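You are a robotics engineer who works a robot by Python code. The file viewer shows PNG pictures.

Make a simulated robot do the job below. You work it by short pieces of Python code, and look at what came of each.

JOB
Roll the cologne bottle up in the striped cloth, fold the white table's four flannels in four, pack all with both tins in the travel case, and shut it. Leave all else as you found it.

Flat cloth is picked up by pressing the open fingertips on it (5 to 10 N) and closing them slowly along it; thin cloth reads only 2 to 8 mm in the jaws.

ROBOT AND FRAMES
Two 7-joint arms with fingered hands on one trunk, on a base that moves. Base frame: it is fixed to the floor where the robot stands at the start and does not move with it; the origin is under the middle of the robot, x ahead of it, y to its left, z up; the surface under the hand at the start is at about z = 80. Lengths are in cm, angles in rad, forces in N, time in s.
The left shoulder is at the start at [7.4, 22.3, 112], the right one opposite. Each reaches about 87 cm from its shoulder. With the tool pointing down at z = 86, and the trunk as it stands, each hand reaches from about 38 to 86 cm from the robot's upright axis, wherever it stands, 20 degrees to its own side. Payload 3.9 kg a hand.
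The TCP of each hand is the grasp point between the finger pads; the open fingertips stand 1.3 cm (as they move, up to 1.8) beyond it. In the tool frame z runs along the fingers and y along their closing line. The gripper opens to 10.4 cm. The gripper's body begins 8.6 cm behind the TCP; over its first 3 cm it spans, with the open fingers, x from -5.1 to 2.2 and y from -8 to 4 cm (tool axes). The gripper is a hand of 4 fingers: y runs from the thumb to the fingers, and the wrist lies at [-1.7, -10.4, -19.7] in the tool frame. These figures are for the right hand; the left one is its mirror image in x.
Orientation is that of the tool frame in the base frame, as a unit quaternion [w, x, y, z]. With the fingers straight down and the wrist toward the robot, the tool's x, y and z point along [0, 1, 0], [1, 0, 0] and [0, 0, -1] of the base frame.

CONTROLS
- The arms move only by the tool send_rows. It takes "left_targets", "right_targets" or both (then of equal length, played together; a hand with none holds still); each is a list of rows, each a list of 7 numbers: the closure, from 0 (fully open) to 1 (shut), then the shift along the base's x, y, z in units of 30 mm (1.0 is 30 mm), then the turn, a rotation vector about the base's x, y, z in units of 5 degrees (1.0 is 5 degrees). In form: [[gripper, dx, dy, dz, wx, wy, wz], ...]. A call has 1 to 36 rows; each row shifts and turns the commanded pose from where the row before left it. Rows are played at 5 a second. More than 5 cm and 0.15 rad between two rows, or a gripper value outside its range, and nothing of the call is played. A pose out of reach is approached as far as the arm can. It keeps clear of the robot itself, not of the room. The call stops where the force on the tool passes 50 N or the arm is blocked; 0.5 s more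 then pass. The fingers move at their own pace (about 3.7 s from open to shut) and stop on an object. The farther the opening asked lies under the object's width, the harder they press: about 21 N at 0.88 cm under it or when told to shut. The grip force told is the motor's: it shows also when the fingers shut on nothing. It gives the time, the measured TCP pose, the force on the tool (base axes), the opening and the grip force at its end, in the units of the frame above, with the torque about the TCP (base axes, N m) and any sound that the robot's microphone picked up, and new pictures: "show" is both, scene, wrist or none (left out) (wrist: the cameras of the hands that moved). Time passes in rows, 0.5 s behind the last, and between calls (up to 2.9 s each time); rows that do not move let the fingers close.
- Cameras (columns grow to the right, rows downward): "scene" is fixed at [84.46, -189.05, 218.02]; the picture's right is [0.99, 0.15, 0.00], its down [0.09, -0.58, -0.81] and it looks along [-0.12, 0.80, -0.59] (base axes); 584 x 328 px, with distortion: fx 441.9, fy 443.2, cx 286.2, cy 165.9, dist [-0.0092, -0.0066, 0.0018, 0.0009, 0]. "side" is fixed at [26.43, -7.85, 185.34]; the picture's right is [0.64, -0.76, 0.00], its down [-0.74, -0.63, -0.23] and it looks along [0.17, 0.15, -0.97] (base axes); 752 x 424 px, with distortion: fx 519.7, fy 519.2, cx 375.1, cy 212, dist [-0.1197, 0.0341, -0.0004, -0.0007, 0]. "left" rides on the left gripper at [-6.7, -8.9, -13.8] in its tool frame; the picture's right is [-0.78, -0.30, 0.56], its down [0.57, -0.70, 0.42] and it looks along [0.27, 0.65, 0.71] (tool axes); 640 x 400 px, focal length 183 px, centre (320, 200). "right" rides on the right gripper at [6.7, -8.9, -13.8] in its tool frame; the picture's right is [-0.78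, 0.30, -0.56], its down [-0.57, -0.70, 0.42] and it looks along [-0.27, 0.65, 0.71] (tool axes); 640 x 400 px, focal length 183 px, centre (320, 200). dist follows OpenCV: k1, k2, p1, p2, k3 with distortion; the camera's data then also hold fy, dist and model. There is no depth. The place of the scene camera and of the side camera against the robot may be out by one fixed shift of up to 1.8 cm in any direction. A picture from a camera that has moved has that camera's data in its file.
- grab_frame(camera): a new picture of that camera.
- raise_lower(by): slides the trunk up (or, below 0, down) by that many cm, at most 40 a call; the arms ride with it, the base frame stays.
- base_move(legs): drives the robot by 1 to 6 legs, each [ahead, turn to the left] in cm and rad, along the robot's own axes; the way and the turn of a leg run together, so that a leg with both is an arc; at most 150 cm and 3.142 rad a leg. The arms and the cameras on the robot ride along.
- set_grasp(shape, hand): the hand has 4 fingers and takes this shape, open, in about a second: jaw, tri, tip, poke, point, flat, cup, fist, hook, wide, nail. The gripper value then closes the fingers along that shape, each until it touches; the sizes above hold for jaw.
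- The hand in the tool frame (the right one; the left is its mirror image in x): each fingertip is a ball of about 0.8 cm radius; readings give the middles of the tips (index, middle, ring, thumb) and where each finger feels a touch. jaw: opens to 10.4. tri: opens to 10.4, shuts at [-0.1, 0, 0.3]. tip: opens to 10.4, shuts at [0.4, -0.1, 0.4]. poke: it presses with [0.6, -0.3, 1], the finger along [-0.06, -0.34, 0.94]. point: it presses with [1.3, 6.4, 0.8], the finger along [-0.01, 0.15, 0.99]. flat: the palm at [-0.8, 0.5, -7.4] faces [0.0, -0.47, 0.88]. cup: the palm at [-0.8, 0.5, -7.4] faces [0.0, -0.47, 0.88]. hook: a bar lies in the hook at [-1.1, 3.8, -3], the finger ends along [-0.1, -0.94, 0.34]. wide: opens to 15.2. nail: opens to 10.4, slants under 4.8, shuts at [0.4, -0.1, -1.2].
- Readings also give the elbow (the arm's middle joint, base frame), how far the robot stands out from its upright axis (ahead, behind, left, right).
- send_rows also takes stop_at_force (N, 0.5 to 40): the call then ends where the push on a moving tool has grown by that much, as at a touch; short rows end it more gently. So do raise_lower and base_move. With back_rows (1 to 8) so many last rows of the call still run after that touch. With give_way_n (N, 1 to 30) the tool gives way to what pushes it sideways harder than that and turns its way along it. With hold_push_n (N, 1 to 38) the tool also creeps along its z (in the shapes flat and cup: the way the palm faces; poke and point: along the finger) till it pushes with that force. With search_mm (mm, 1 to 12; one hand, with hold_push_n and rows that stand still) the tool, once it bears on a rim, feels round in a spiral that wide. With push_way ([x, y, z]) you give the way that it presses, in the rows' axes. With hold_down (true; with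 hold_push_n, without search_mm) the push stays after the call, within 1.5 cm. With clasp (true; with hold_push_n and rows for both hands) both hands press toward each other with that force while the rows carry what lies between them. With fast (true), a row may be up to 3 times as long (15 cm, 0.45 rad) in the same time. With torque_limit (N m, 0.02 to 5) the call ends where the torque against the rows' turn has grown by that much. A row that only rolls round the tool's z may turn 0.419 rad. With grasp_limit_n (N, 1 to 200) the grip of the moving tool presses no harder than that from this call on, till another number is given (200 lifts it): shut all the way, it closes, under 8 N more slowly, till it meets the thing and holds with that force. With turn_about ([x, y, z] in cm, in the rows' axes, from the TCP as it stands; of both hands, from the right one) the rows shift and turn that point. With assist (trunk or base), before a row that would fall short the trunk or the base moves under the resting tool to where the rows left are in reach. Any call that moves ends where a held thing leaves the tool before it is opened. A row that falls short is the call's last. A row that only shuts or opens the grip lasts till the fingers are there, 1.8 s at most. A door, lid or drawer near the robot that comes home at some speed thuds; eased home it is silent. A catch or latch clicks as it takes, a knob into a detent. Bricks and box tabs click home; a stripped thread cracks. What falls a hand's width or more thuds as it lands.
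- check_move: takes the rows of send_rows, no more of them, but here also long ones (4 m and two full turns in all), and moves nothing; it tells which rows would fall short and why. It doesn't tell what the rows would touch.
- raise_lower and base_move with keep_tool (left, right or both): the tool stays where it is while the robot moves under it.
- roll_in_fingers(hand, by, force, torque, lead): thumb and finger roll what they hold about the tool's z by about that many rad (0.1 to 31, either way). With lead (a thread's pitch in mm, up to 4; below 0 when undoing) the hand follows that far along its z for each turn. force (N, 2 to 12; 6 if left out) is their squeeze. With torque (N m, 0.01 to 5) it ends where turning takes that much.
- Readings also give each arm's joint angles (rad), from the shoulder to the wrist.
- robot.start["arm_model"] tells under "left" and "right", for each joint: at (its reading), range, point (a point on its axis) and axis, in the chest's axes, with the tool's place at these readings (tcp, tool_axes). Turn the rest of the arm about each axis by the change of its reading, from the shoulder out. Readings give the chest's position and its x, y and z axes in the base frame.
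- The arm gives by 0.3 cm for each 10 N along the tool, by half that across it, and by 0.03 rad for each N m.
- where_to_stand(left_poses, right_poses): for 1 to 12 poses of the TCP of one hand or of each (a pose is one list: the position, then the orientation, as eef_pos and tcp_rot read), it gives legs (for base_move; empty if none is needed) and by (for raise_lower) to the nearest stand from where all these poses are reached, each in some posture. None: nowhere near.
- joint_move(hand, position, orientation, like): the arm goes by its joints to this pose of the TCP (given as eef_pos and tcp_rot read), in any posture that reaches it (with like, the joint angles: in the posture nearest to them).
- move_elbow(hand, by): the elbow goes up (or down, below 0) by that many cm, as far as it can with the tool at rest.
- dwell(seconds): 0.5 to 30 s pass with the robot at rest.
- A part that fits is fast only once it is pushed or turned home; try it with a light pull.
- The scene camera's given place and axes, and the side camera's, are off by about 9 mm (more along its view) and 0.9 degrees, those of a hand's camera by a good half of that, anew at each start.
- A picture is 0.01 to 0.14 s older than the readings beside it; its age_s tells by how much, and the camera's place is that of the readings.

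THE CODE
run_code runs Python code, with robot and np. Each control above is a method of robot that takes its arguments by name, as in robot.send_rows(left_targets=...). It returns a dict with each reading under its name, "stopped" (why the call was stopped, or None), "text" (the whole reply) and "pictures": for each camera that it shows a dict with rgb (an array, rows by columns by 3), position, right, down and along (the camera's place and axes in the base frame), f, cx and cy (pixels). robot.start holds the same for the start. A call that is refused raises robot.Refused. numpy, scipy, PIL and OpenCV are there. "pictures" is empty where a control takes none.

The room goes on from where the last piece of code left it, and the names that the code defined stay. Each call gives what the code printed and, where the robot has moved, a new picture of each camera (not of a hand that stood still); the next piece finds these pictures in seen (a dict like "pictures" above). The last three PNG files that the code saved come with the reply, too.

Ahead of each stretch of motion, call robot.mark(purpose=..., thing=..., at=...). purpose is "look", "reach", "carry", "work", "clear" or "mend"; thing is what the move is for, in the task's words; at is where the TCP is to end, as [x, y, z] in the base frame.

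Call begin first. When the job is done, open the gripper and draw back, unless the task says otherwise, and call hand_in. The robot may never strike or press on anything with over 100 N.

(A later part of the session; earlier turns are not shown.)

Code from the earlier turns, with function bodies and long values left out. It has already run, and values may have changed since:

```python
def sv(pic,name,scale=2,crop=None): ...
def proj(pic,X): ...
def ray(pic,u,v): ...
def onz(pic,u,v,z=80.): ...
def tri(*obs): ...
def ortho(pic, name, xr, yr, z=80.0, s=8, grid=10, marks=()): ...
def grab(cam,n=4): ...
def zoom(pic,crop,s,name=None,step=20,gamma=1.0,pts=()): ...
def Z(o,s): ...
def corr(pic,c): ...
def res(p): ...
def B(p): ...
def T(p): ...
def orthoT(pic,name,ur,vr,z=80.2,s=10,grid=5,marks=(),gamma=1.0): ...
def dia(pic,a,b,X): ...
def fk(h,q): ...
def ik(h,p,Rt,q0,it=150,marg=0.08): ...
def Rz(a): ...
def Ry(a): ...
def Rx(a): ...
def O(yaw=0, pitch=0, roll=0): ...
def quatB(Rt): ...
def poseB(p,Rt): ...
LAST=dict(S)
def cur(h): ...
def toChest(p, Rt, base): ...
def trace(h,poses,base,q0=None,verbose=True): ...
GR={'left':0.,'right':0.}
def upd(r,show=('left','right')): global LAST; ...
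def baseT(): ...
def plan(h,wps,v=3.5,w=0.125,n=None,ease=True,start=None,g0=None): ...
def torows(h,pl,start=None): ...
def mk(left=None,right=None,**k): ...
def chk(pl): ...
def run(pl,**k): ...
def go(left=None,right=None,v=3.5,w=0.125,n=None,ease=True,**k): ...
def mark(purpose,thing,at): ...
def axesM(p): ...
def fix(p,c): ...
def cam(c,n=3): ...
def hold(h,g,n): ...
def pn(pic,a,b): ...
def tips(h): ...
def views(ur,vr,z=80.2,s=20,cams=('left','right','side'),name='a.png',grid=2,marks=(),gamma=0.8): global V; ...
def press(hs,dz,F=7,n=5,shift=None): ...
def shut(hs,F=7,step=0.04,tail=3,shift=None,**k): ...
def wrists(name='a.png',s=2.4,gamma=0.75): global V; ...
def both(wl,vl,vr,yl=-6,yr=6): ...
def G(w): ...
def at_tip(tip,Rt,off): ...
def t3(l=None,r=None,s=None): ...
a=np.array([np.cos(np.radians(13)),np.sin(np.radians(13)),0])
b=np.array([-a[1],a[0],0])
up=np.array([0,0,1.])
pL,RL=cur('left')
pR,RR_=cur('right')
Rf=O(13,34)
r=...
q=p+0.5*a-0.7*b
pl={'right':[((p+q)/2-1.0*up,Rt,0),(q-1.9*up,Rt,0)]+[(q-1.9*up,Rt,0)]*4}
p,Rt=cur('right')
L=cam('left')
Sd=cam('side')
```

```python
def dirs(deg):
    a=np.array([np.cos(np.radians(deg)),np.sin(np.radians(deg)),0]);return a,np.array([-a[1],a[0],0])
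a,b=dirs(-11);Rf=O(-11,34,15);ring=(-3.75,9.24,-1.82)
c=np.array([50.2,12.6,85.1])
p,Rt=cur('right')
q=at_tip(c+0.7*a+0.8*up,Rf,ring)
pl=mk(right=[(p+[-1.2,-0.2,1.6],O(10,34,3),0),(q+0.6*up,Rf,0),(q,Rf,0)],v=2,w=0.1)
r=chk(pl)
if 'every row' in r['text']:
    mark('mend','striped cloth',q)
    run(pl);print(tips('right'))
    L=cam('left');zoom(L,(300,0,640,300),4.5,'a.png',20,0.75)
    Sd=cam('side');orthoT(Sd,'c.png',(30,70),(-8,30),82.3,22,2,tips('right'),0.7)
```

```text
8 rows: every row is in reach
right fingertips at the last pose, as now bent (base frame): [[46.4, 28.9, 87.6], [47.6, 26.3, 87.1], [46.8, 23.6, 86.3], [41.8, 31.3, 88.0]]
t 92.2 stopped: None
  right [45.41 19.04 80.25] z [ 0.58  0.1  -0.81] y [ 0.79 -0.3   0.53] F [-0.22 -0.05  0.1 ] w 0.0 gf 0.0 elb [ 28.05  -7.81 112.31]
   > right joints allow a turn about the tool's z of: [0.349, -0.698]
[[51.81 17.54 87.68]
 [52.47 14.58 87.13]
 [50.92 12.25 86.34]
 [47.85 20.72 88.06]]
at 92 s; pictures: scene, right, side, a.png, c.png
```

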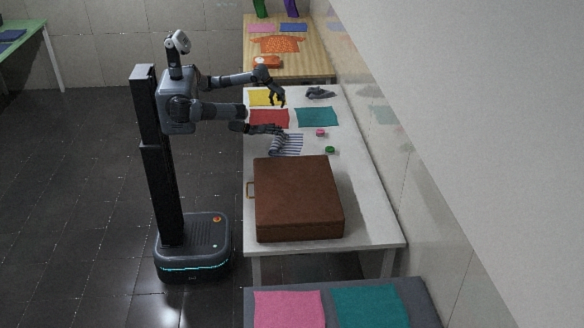

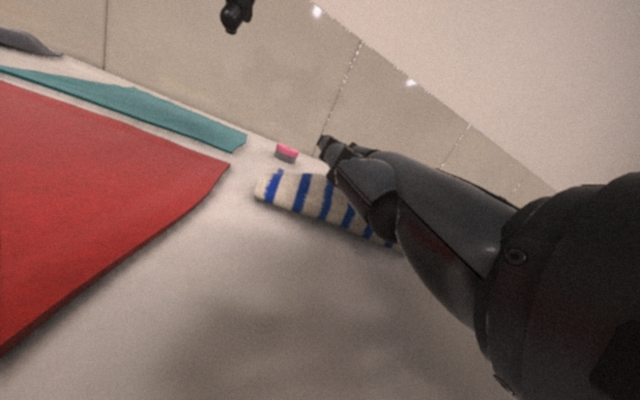

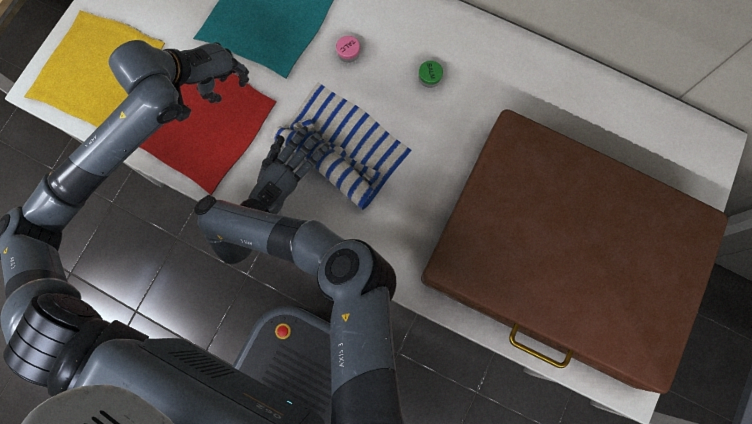

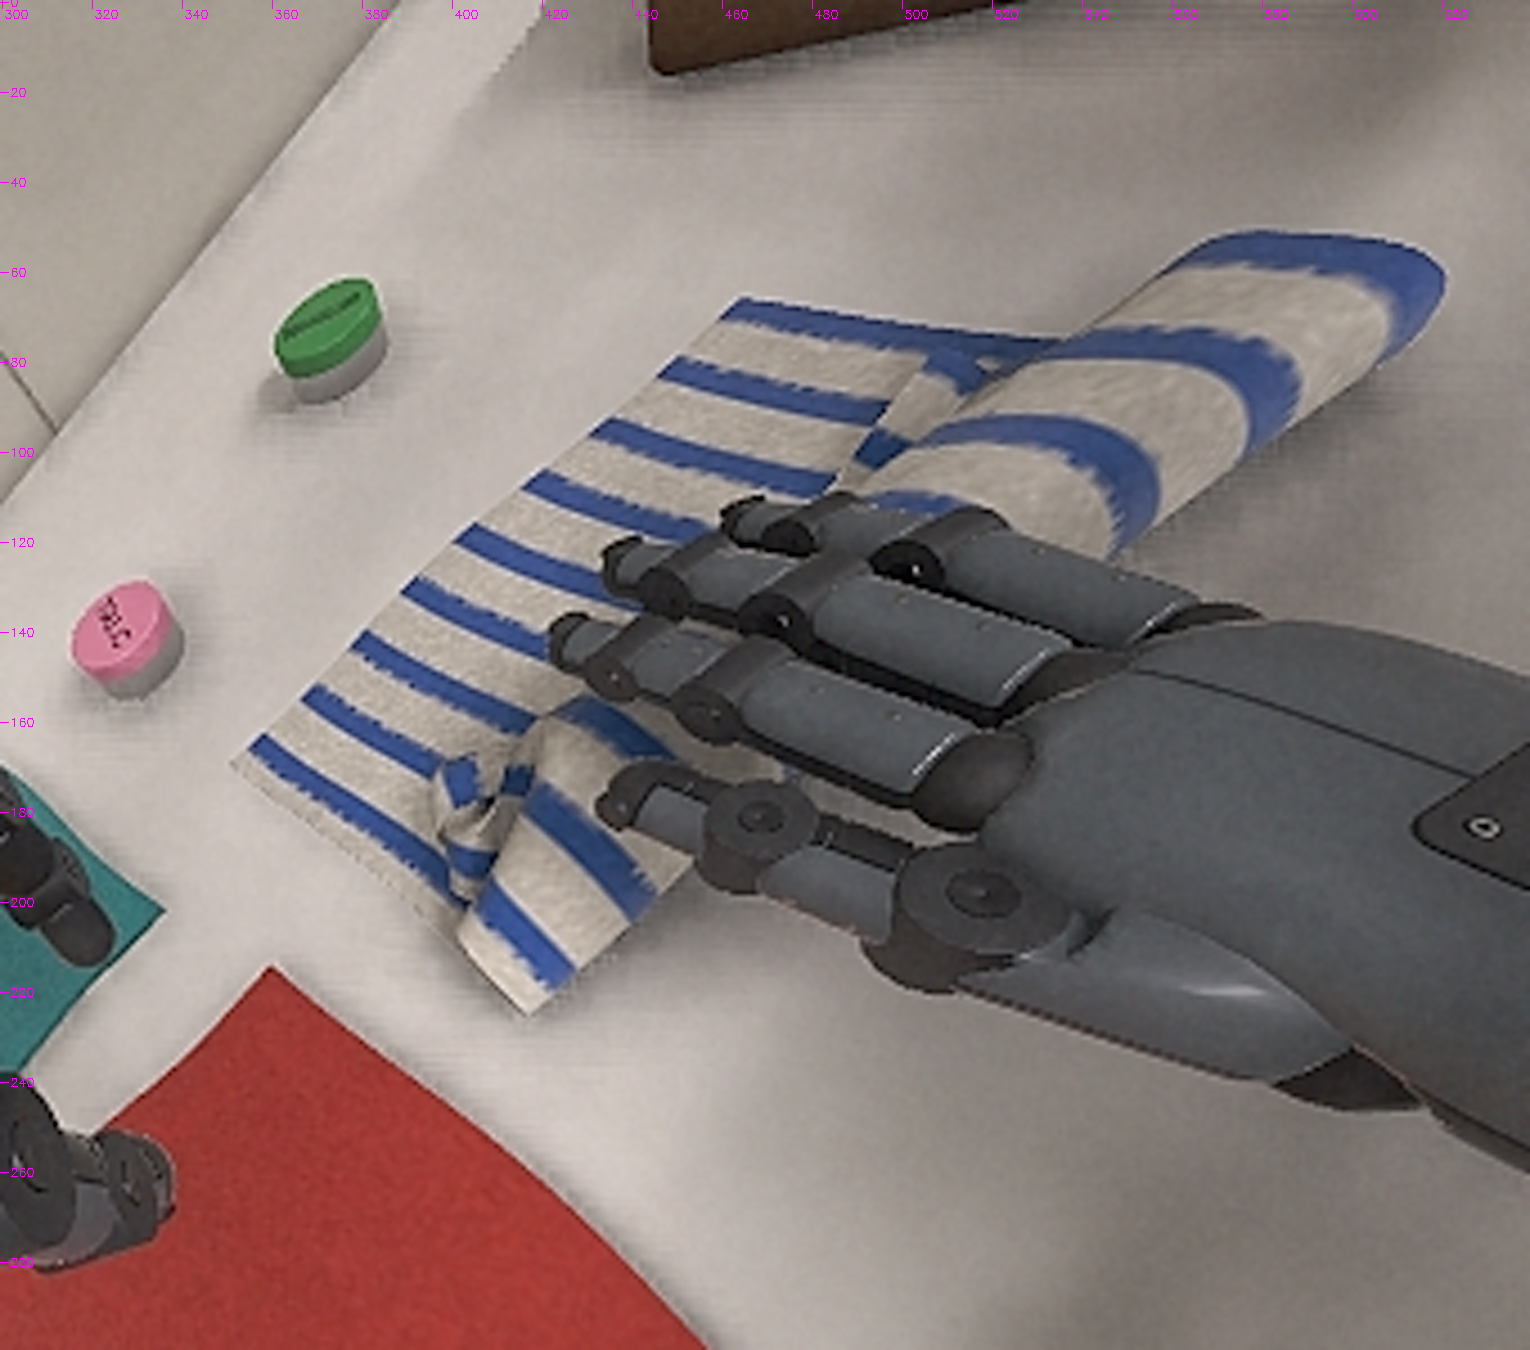

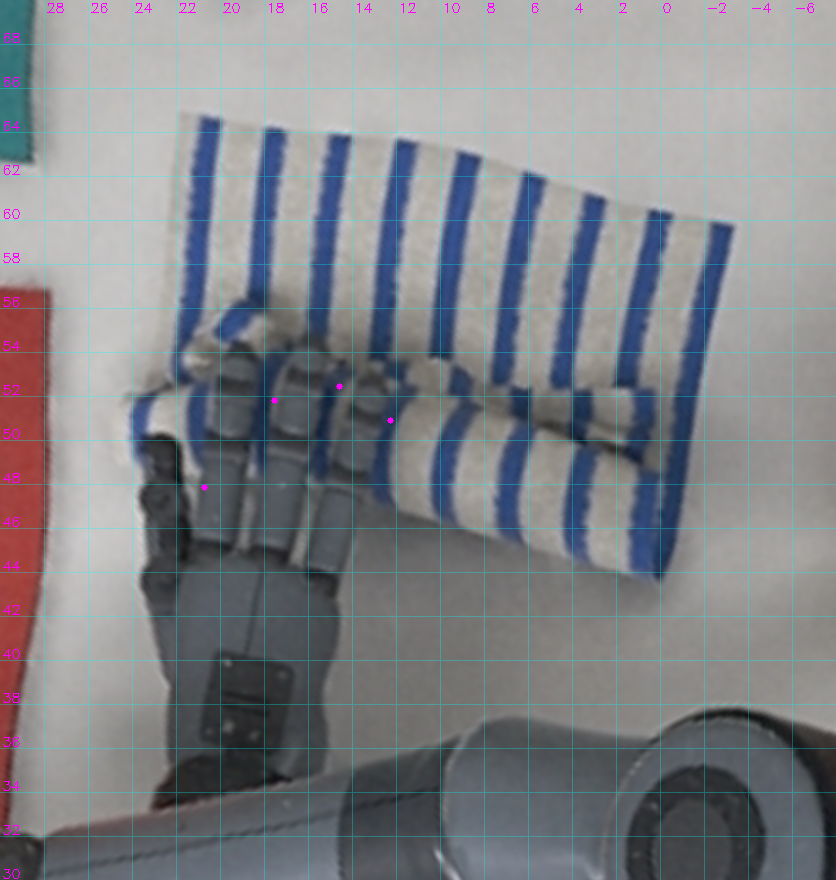

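```python
a,b=dirs(-12)
mark('work','striped cloth',(62,15,79))
p,Rt=cur('right');q=p-0.4*a
pl={'right':[(q-0.7*up,Rt,0),(q-1.25*up,Rt,0)]+[(q-1.25*up,Rt,0)]*4}
run(pl,hold_push_n=4.5,push_way=[0,0,-1])
p,Rt=cur('right')
run({'right':[(p+a*0.8*i,Rt,0) for i in range(1,13)]},hold_push_n=4.5,push_way=[0,0,-1])
print(tips('right'))
L=cam('left');zoom(L,(300,0,640,300),4.5,'a.png',20,0.75)
Sd=cam('side');orthoT(Sd,'c.png',(30,74),(-8,30),82.3,22,2,(),0.7)
```

```text
t 93.9 stopped: None
  right [45.07 19.06 78.57] z [ 0.59  0.1  -0.8 ] y [ 0.79 -0.3   0.54] F [0.31 0.44 4.  ] w 0.0 gf 0.0 elb [ 27.27  -7.22 111.11]
   > left_mean force: [-0.17, 0.21, 0.28]
   > right_mean force: [-0.02, 0.4, 2.95]
   > right joints allow a turn about the tool's z of: [0.175, -0.524]
t 96.9 stopped: None
  right [54.44 17.01 78.56] z [ 0.58  0.1  -0.81] y [ 0.79 -0.3   0.54] F [-0.58  0.14  1.9 ] w 0.0 gf 0.0 elb [ 28.01  -8.41 111.4 ]
   > right joints allow a turn about the tool's z of: [0.175, -0.698]
[[60.85 15.53 86.  ]
 [61.5  12.57 85.47]
 [60.01 10.17 84.53]
 [56.89 18.73 86.36]]
at 97 s; pictures: scene, right, side, a.png, c.png
```

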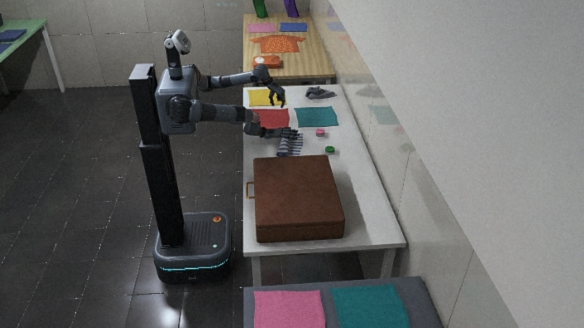

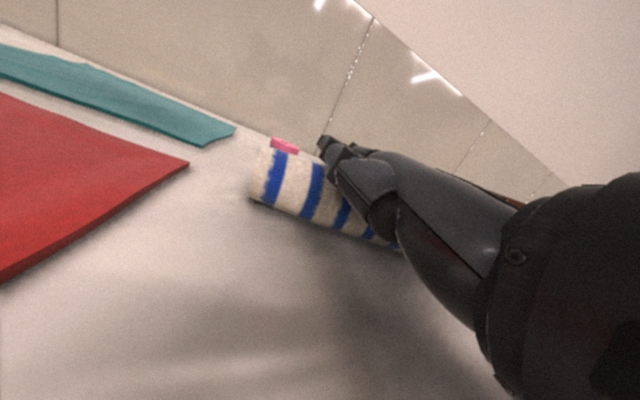

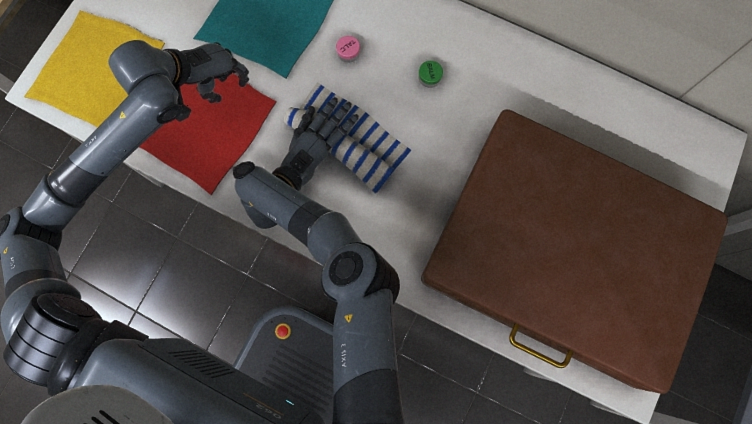

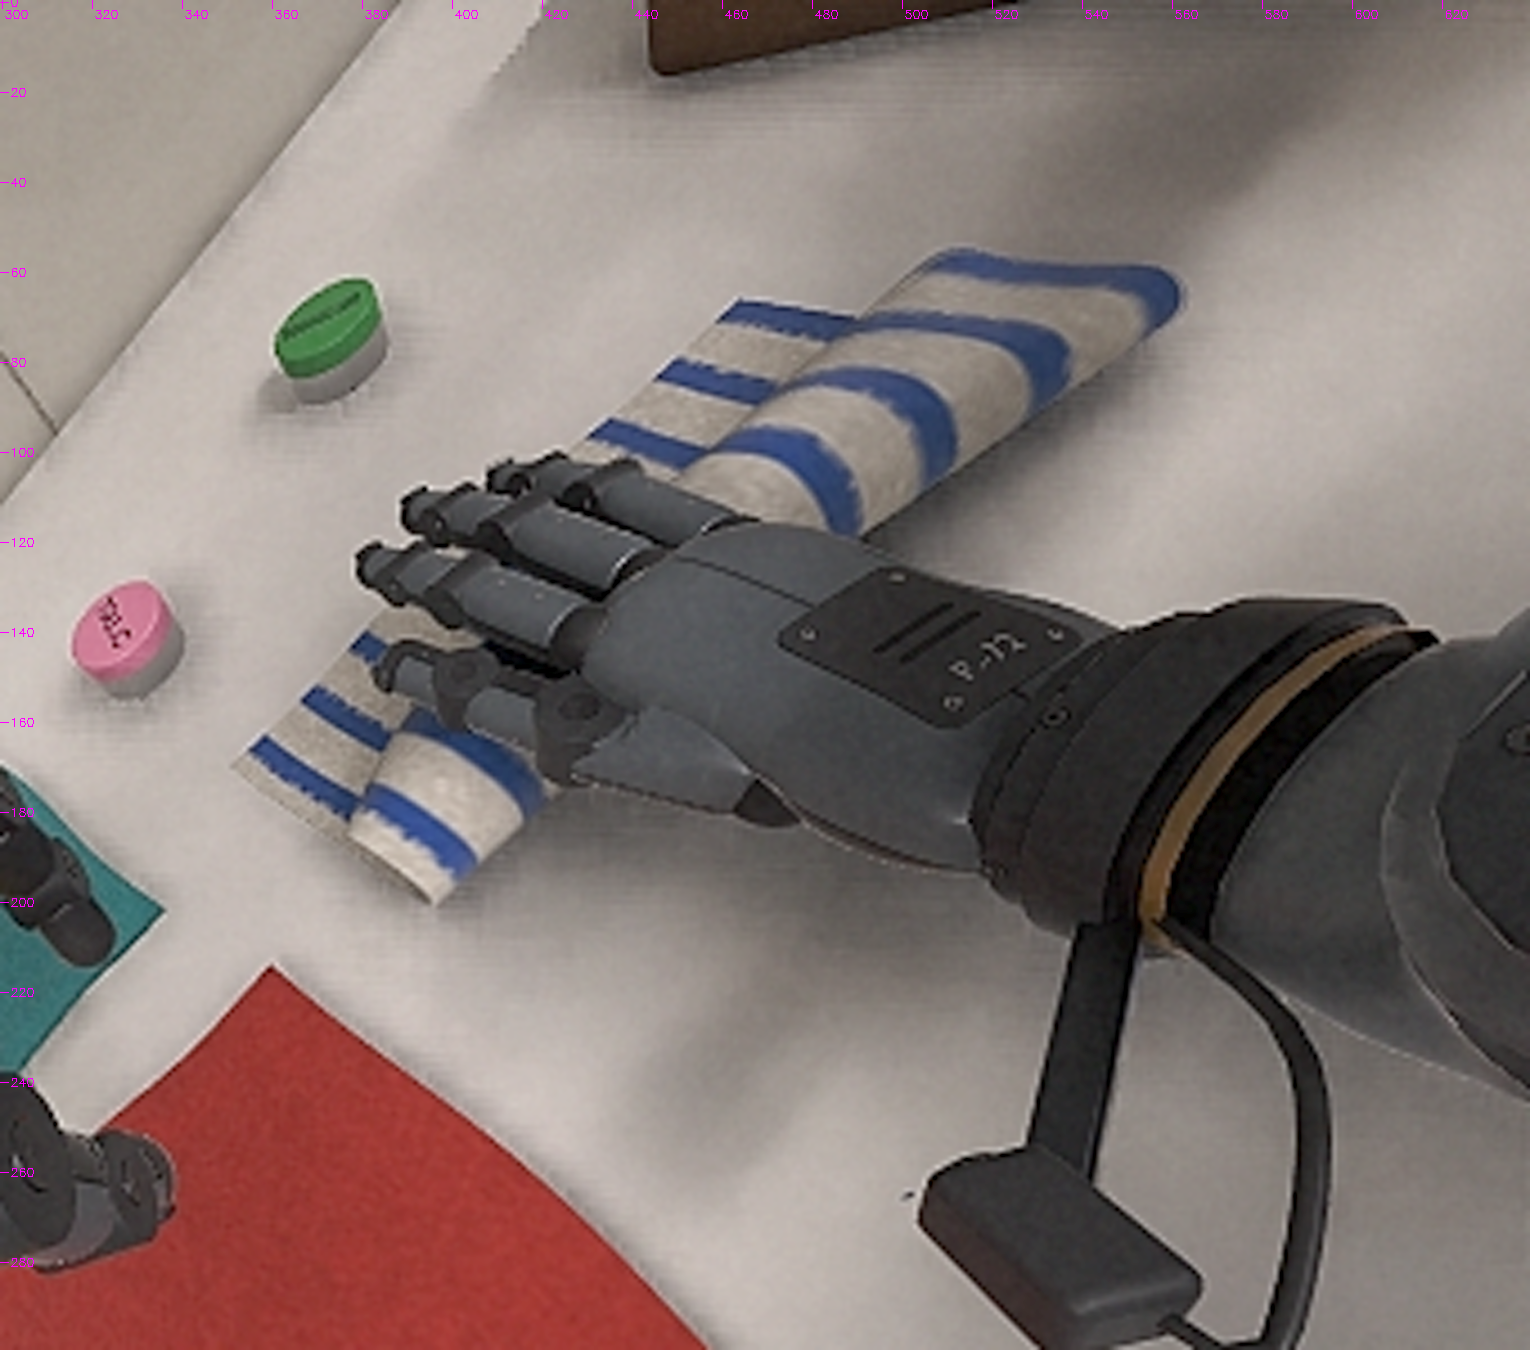

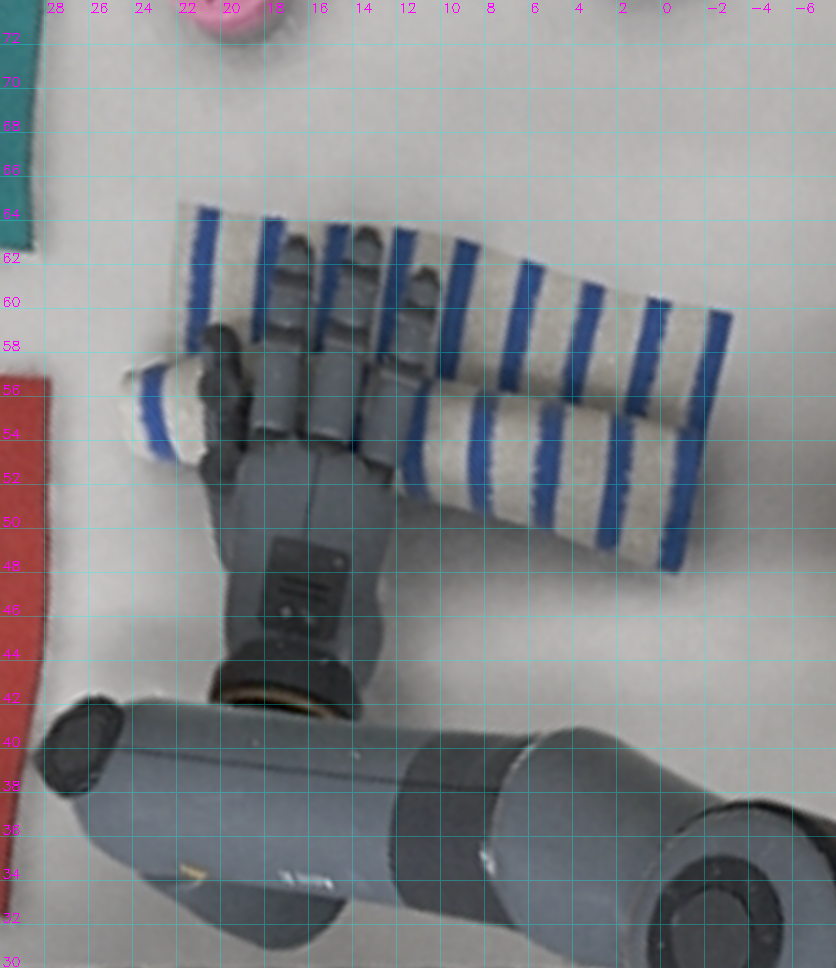

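```python
p,Rt=cur('right')
run({'right':[(p+a*0.8*i,Rt,0) for i in range(1,12)]},hold_push_n=4.5,push_way=[0,0,-1])
print(tips('right'))
L=cam('left');zoom(L,(300,0,640,300),4.5,'a.png',20,0.75)
Sd=cam('side');orthoT(Sd,'c.png',(40,84),(-8,30),82.3,22,2,(),0.7)
```

```text
t 99.9 stopped: None
  right [62.6  15.27 78.67] z [ 0.58  0.09 -0.81] y [ 0.79 -0.3   0.53] F [-0.46 -0.2   7.1 ] w 0.0 gf 0.1 elb [ 26.37  -6.67 110.11]
   > right hand out of reach, approached as far as the arm can: row 11 (row 11: the arm would meet the robot's body; short by 0.5 cm and 0.0 rad)
   > right joints allow a turn about the tool's z of: [0.0, -0.698]
[[69.05 13.85 86.08]
 [69.71 10.89 85.56]
 [68.1   8.46 84.8 ]
 [65.1  17.05 86.44]]
at 100 s; pictures: scene, right, side, a.png, c.png
```

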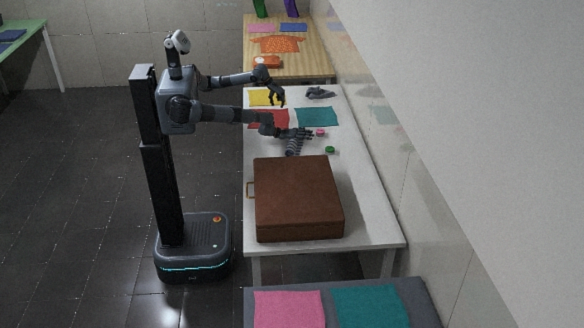

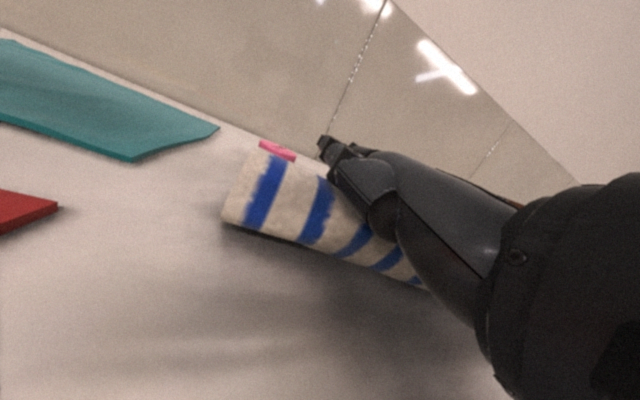

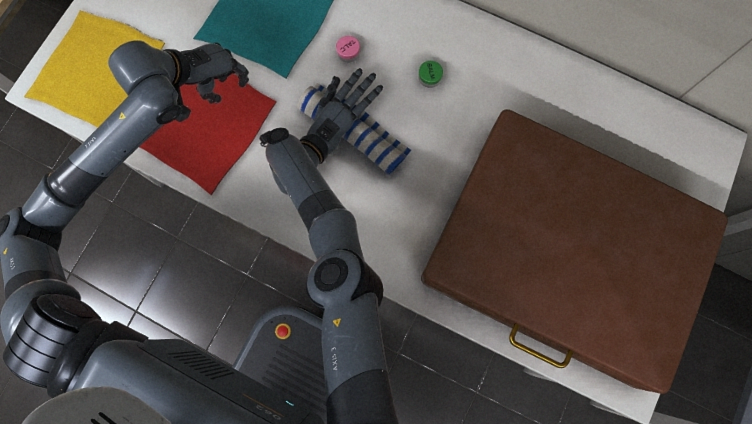

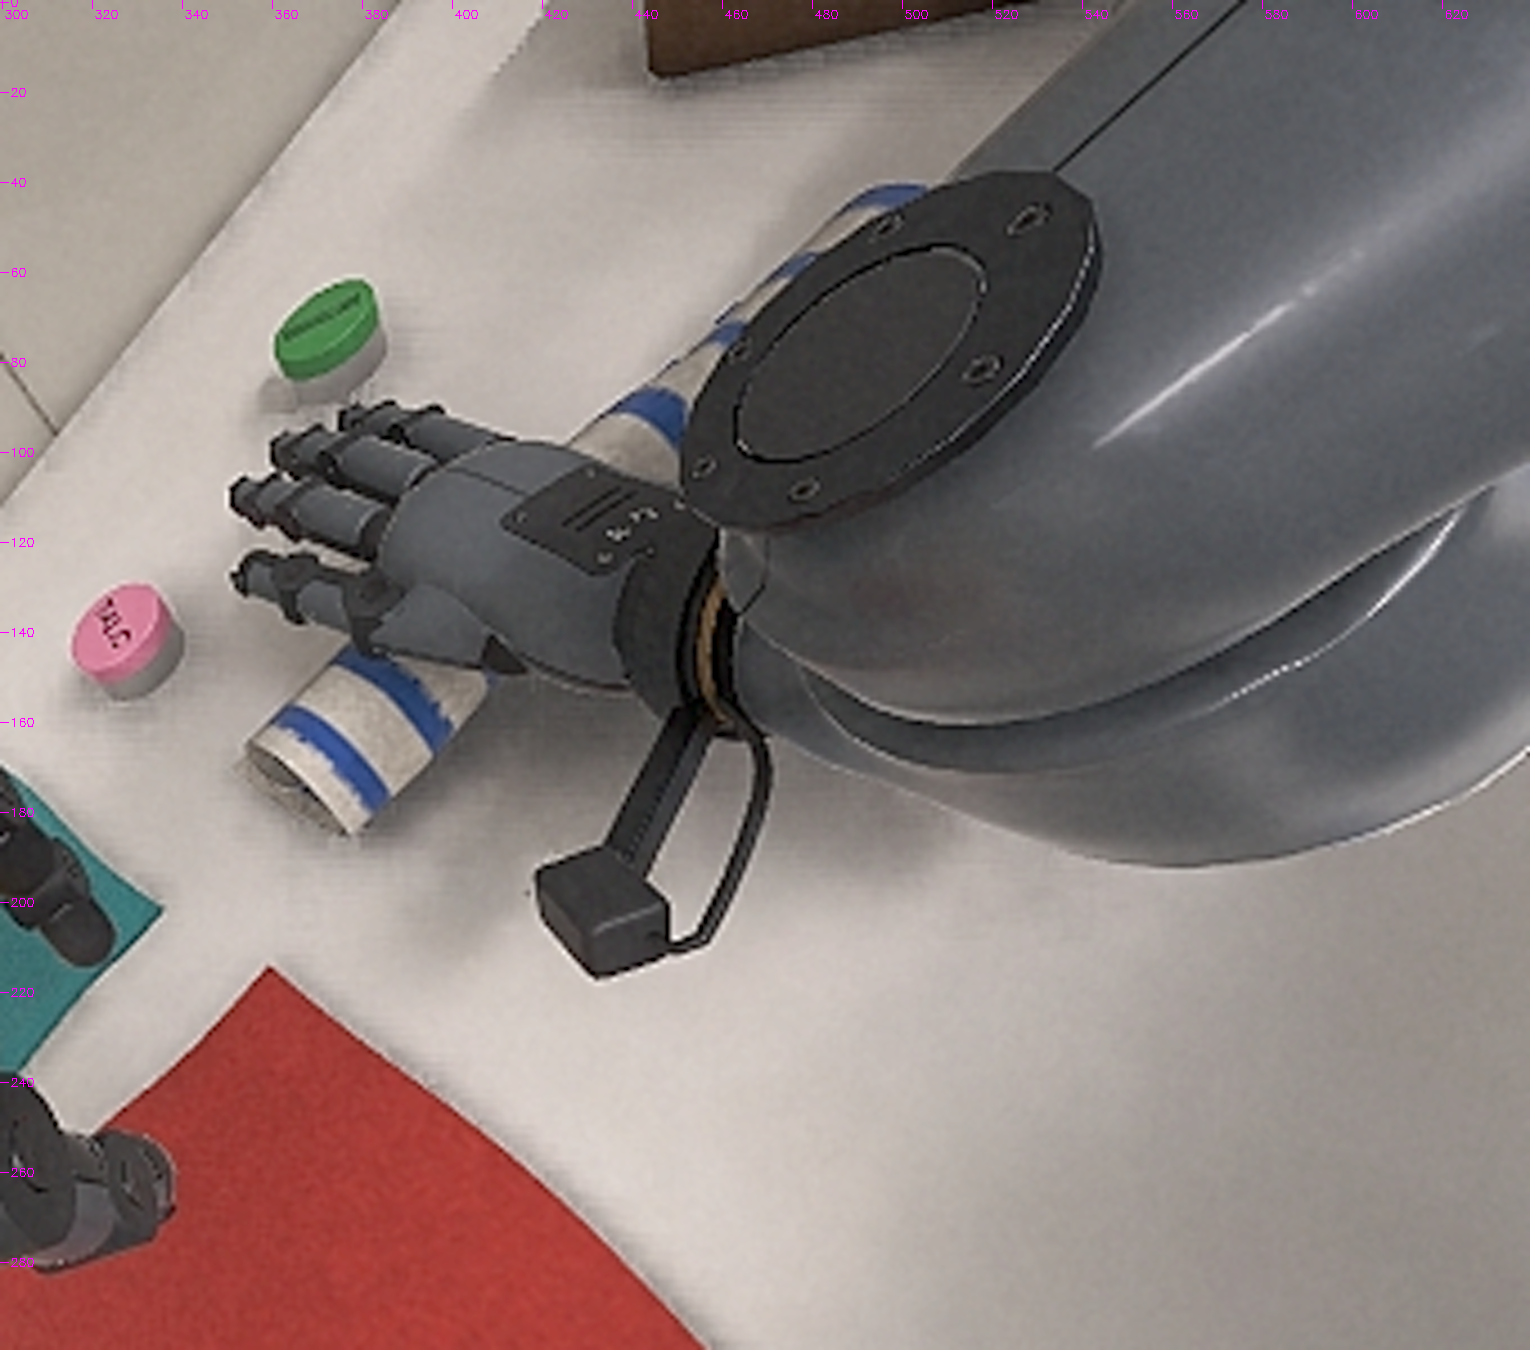

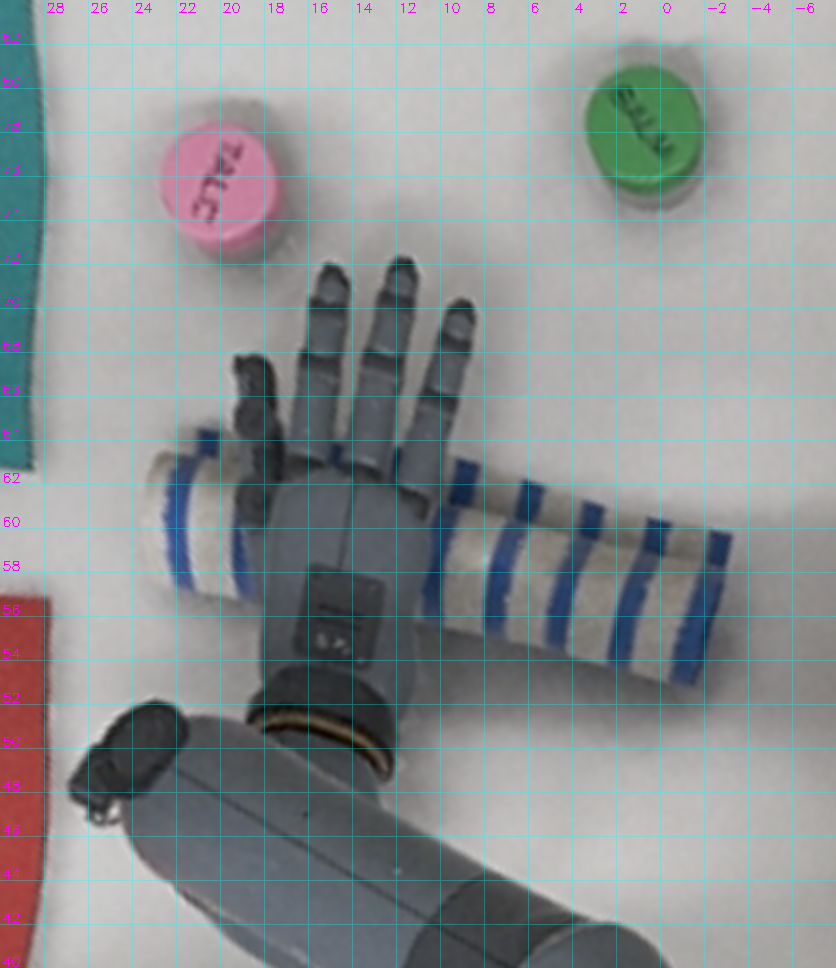

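```python
Rf=O(3,34,15)
c=np.array([58.7,12.0,85.1])
p,Rt=cur('right')
q=at_tip(c+0.9*a+0.5*up,Rf,ring)
pl=mk(right=[(p+[-1.0,0,1.6],O(-10,34,15),0),(q+1.0*up+[1,0,0],O(2,34,15),0),(q,Rf,0)],v=2.5,w=0.1)
full={'right':pl['right']+[(q-0.8*up+a*1.34*i,Rf,0) for i in range(0,11)]}
r=chk(full)
if 'every row' in r['text']:
    mark('work','striped cloth',q+13.4*a)
    run(pl)
    p,Rt=cur('right')
    run({'right':[(p-0.7*up,Rt,0)]*5},hold_push_n=4.5,push_way=[0,0,-1])
    p,Rt=cur('right')
    run({'right':[(p+a*0.8*i,Rt,0) for i in range(1,17)]},hold_push_n=4.5,push_way=[0,0,-1])
    print(tips('right'))
    wrists()
    Sd=cam('side');orthoT(Sd,'c.png',(40,84),(-8,30),82.3,22,2,(),0.7)
```

```text
17 rows: every row is in reach
right fingertips at the last pose, as now bent (base frame): [[67.0, 30.4, 86.5], [69.0, 28.1, 86.0], [68.7, 25.3, 85.1], [62.0, 31.4, 86.9]]
t 101.6 stopped: None
  right [52.61 16.89 79.8 ] z [ 0.55  0.25 -0.8 ] y [ 0.84 -0.11  0.54] F [-0.34  0.29 -0.4 ] w 0.0 gf 0.0 elb [ 30.33  -9.89 116.61]
   > right joints allow a turn about the tool's z of: [5.236, -0.175]
t 103.1 stopped: None
  right [52.67 16.84 78.74] z [ 0.55  0.25 -0.8 ] y [ 0.83 -0.1   0.54] F [0.45 1.02 3.6 ] w 0.0 gf 0.1 elb [ 29.96  -9.64 115.59]
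   > left_mean force: [-0.13, 0.26, 0.21]
   > right_mean force: [-0.16, 0.62, 2.2]
   > right joints allow a turn about the tool's z of: [1.396, -0.175]
t 106.9 stopped: None
  right [65.23 14.15 78.5 ] z [ 0.55  0.25 -0.8 ] y [ 0.83 -0.1   0.54] F [-0.13 -1.    4.9 ] w 0.0 gf 0.0 elb [ 28.74  -9.3  112.18]
   > right joints allow a turn about the tool's z of: [0.349, -0.175]
[[71.73 14.2  86.01]
 [73.1  11.5  85.45]
 [72.25  8.84 84.68]
 [67.1  16.31 86.35]]
at 107 s; pictures: scene, right, side, a.png, c.png
```

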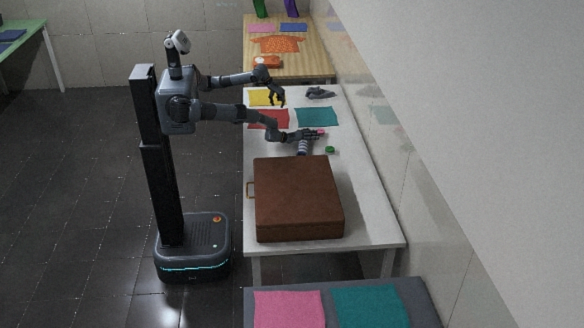

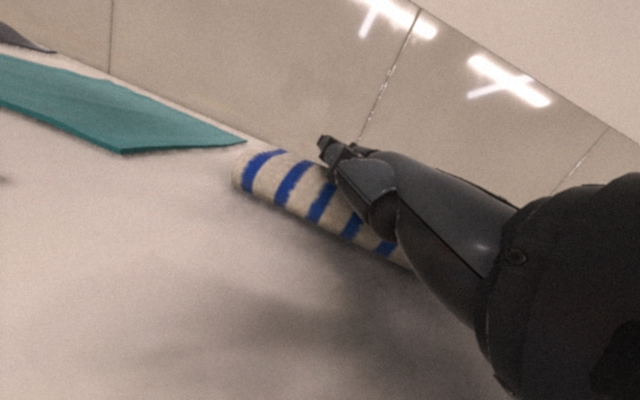

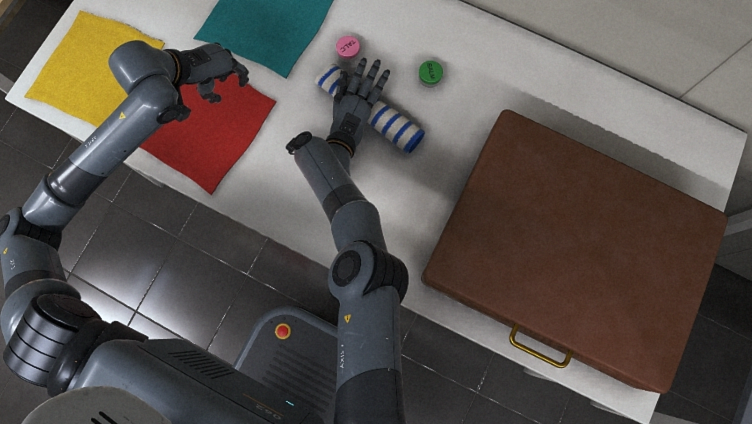

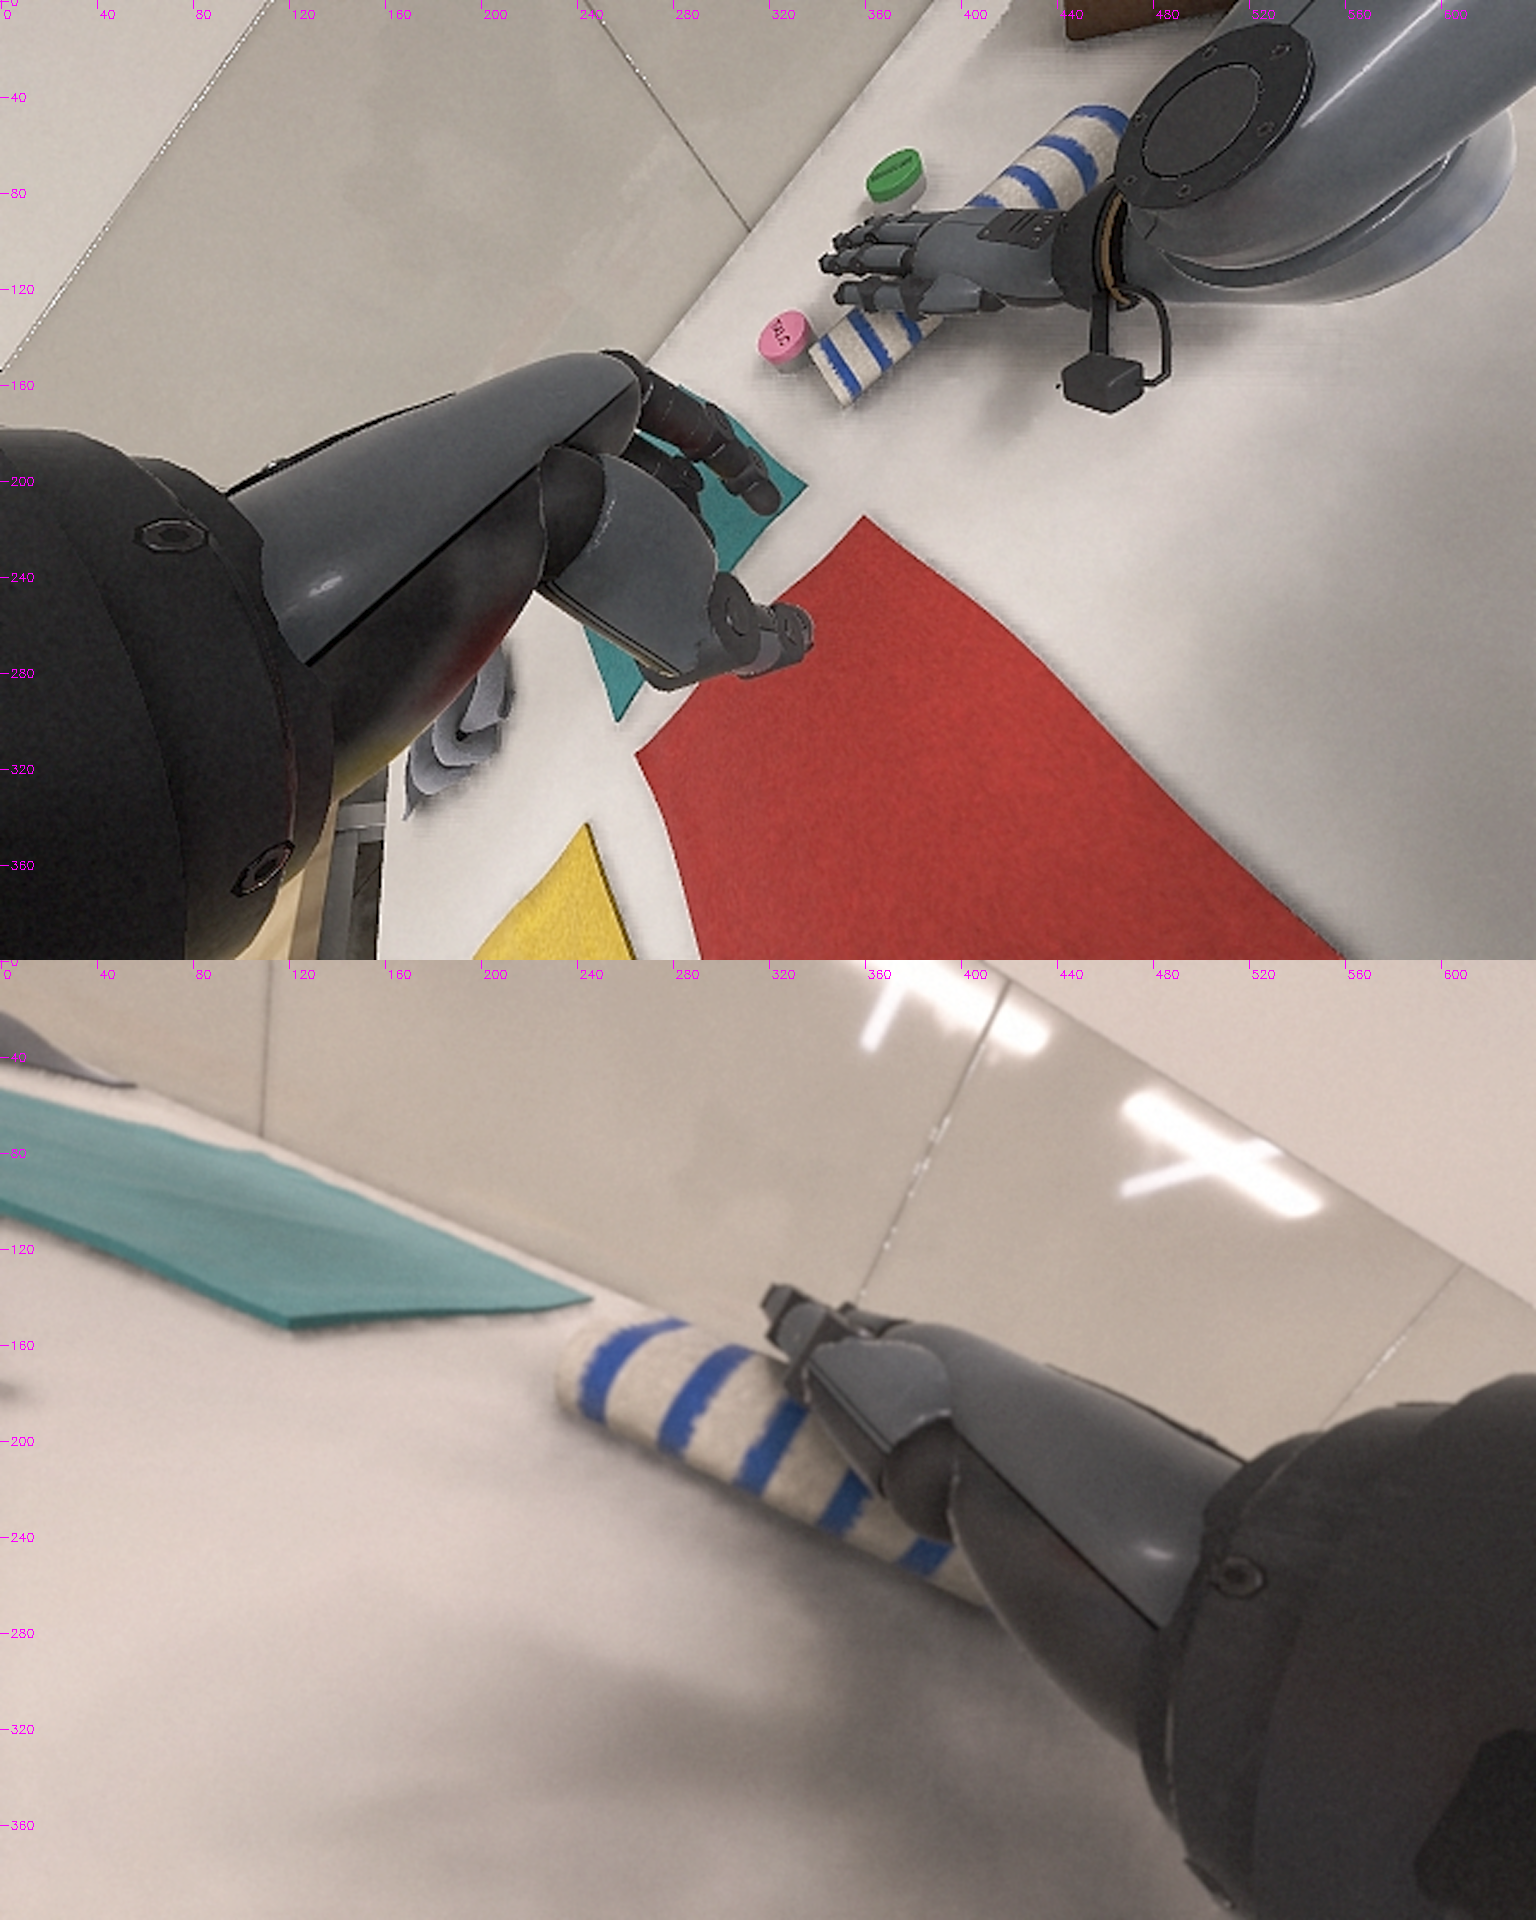

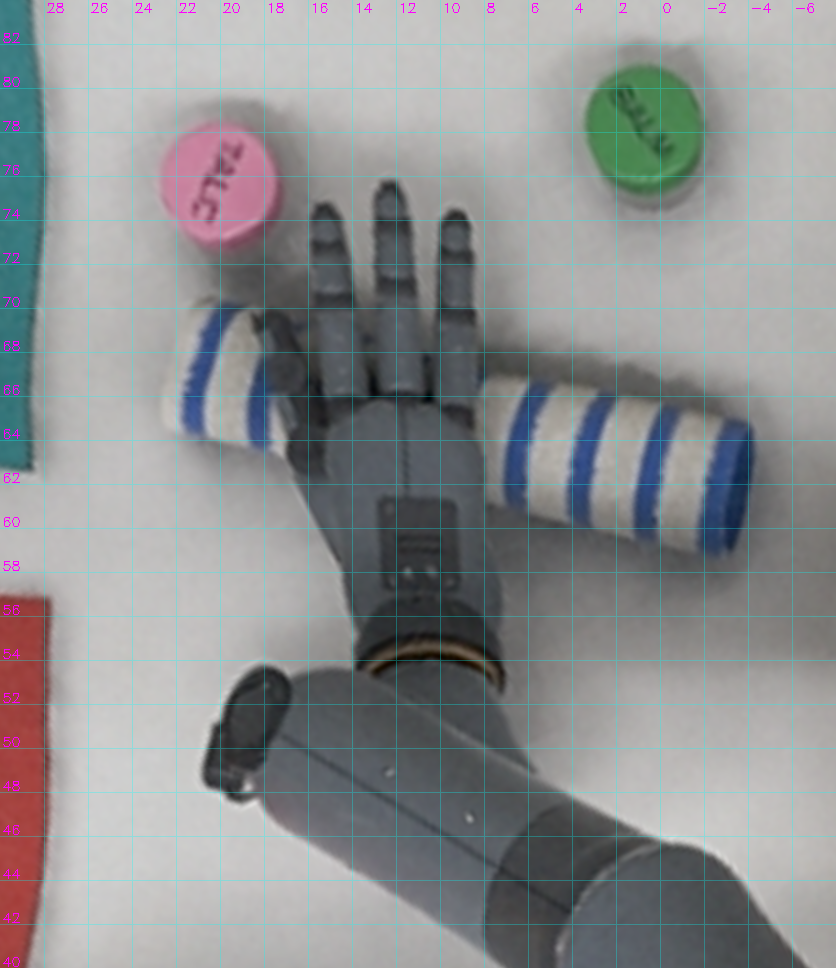

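```python
p,Rt=cur('right')
mark('clear','striped cloth',(55,5,88))
go(right=[(p+[0,0,1.2],None,0),(p+[-2,-2,5],O(5,32,10),0),((55,3,90),O(5,25,0),0)],v=2.5)
upd(robot.set_grasp(shape='jaw',hand='right'),('right',));GR['right']=0
HG=np.array([73.4,88.1]);BAR=np.array([32.0,89.7])
def bar(deg,v=-41.5):
    d=BAR-HG;t=np.radians(deg);q=HG+[d[0]*np.cos(t)+d[1]*np.sin(t),-d[0]*np.sin(t)+d[1]*np.cos(t)]
    return np.array([q[0],v,q[1]])
print(baseT(),LAST['right_joint angles'])
ps=[((42,-20,100),O(0,20)),((28,-40,96),O(0,35))]+[(bar(d),O(0,pt)) for d,pt in((0,40),(20,42),(40,46),(60,52),(80,58),(95,62),(105,65),(110,65))]
trace('right',ps,baseT())
chk({'right':[(np.array(p,float),r_,0.7) for p,r_ in ps]})
views((50,84),(-10,30),82.5,20,cams=('left','right','side'),gamma=0.7)
```

```text
t 109.4 stopped: None
  right [54.94  2.99 89.88] z [ 0.42  0.04 -0.91] y [0.9  0.07 0.42] F [-0.07  0.12 -0.4 ] w 0.0 gf 0.1 elb [ 31.39 -18.78 131.7 ]
   > right joints allow a turn about the tool's z of: [5.585, -2.443]
t 110.3 stopped: None
  right [54.94  3.04 89.84] z [ 0.42  0.04 -0.91] y [0.9  0.07 0.42] F [-0.27  0.17 -0.2 ] w 9.98 gf 0.1 elb [ 31.42 -18.69 131.69]
(np.float64(-5.3026572848190785), np.float64(0.48200178397506754), np.float64(-0.33656227101722974), 119.83) [1.957, 0.403, -2.133, 1.721, -2.569, 1.021, -0.843]
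right [ 42 -20 100] e0.067 [ 2.37  1.5  -2.49  2.43 -2.59  0.87 -1.3 ] elb [ 13.05 -43.87 137.82] wr [ 27.38 -21.96 115.38]
right [ 28 -40  96] e0.055 [ 0.92  2.49 -2.02  2.31 -1.84 -0.68 -2.92] elb [ -9.24 -43.32 135.46] wr [  8.47 -43.13 106.15]
right [ 32.  -41.5  89.7] e0.108 [ 1.49  2.38 -2.49  2.08 -1.98 -0.62 -2.92] elb [ -9.14 -46.64 128.1 ] wr [ 11.5  -45.75 100.75]
right [ 35.04 -41.5  103.76] e0.026 [ 0.64  2.49 -1.56  2.3  -1.55 -0.75 -2.92] elb [ -5.81 -42.53 138.66] wr [ 14.39 -43.67 111.04]
right [ 42.71 -41.5  115.94] e0.042 [ 1.16  2.49 -1.49  2.24 -1.53 -0.23 -2.85] elb [ -9.68 -43.9  134.12] wr [ 22.19 -42.7  121.69]
right [ 54.09 -41.5  124.75] e0.001 [ 0.32  2.42 -0.62  1.89 -1.21 -0.36 -2.76] elb [  0.08 -42.16 140.62] wr [ 32.16 -43.16 128.61]
right [ 67.79 -41.5  129.15] e0.001 [-0.68  2.39  0.39  1.28 -1.24 -0.29 -2.69] elb [ 11.96 -42.22 137.24] wr [ 45.57 -43.16 130.69]
right [ 78.6 -41.5 129.2] e0.222 [-1.07  2.49  0.78  0.94 -1.33 -0.28 -2.6 ] elb [ 16.78 -41.01 134.1 ] wr [ 50.69 -44.42 130.75]
right [ 85.66 -41.5  127.68] e0.498 [-1.07  2.49  0.7   0.94 -1.09 -0.36 -2.76] elb [ 16.74 -41.16 133.94] wr [ 50.57 -45.47 130.38]
right [ 89.06 -41.5  126.46] e0.628 [-1.07  2.49  0.68  0.93 -1.03 -0.36 -2.79] elb [ 16.72 -41.21 133.9 ] wr [ 50.51 -45.87 130.25]
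10 rows: right hand would fall short: row 2, 3, 4, 5, 10 (row 2: joint 3, 4 at its end (1 is at the shoulder); short by 24.8 cm and 0.262 rad; no clear posture reaches the last pose from here; it does with the base 10.0 cm ahead and 0.0 to the left; with assist the robot looks for a place from which the rows are in reach)
right fingertips at the last pose, as now bent (base frame): [[98.6, -17.8, 131.9], [99.4, -20.0, 132.0], [99.6, -22.5, 132.3], [94.3, -19.1, 121.7]]
at 110 s; pictures: scene, right, side
```

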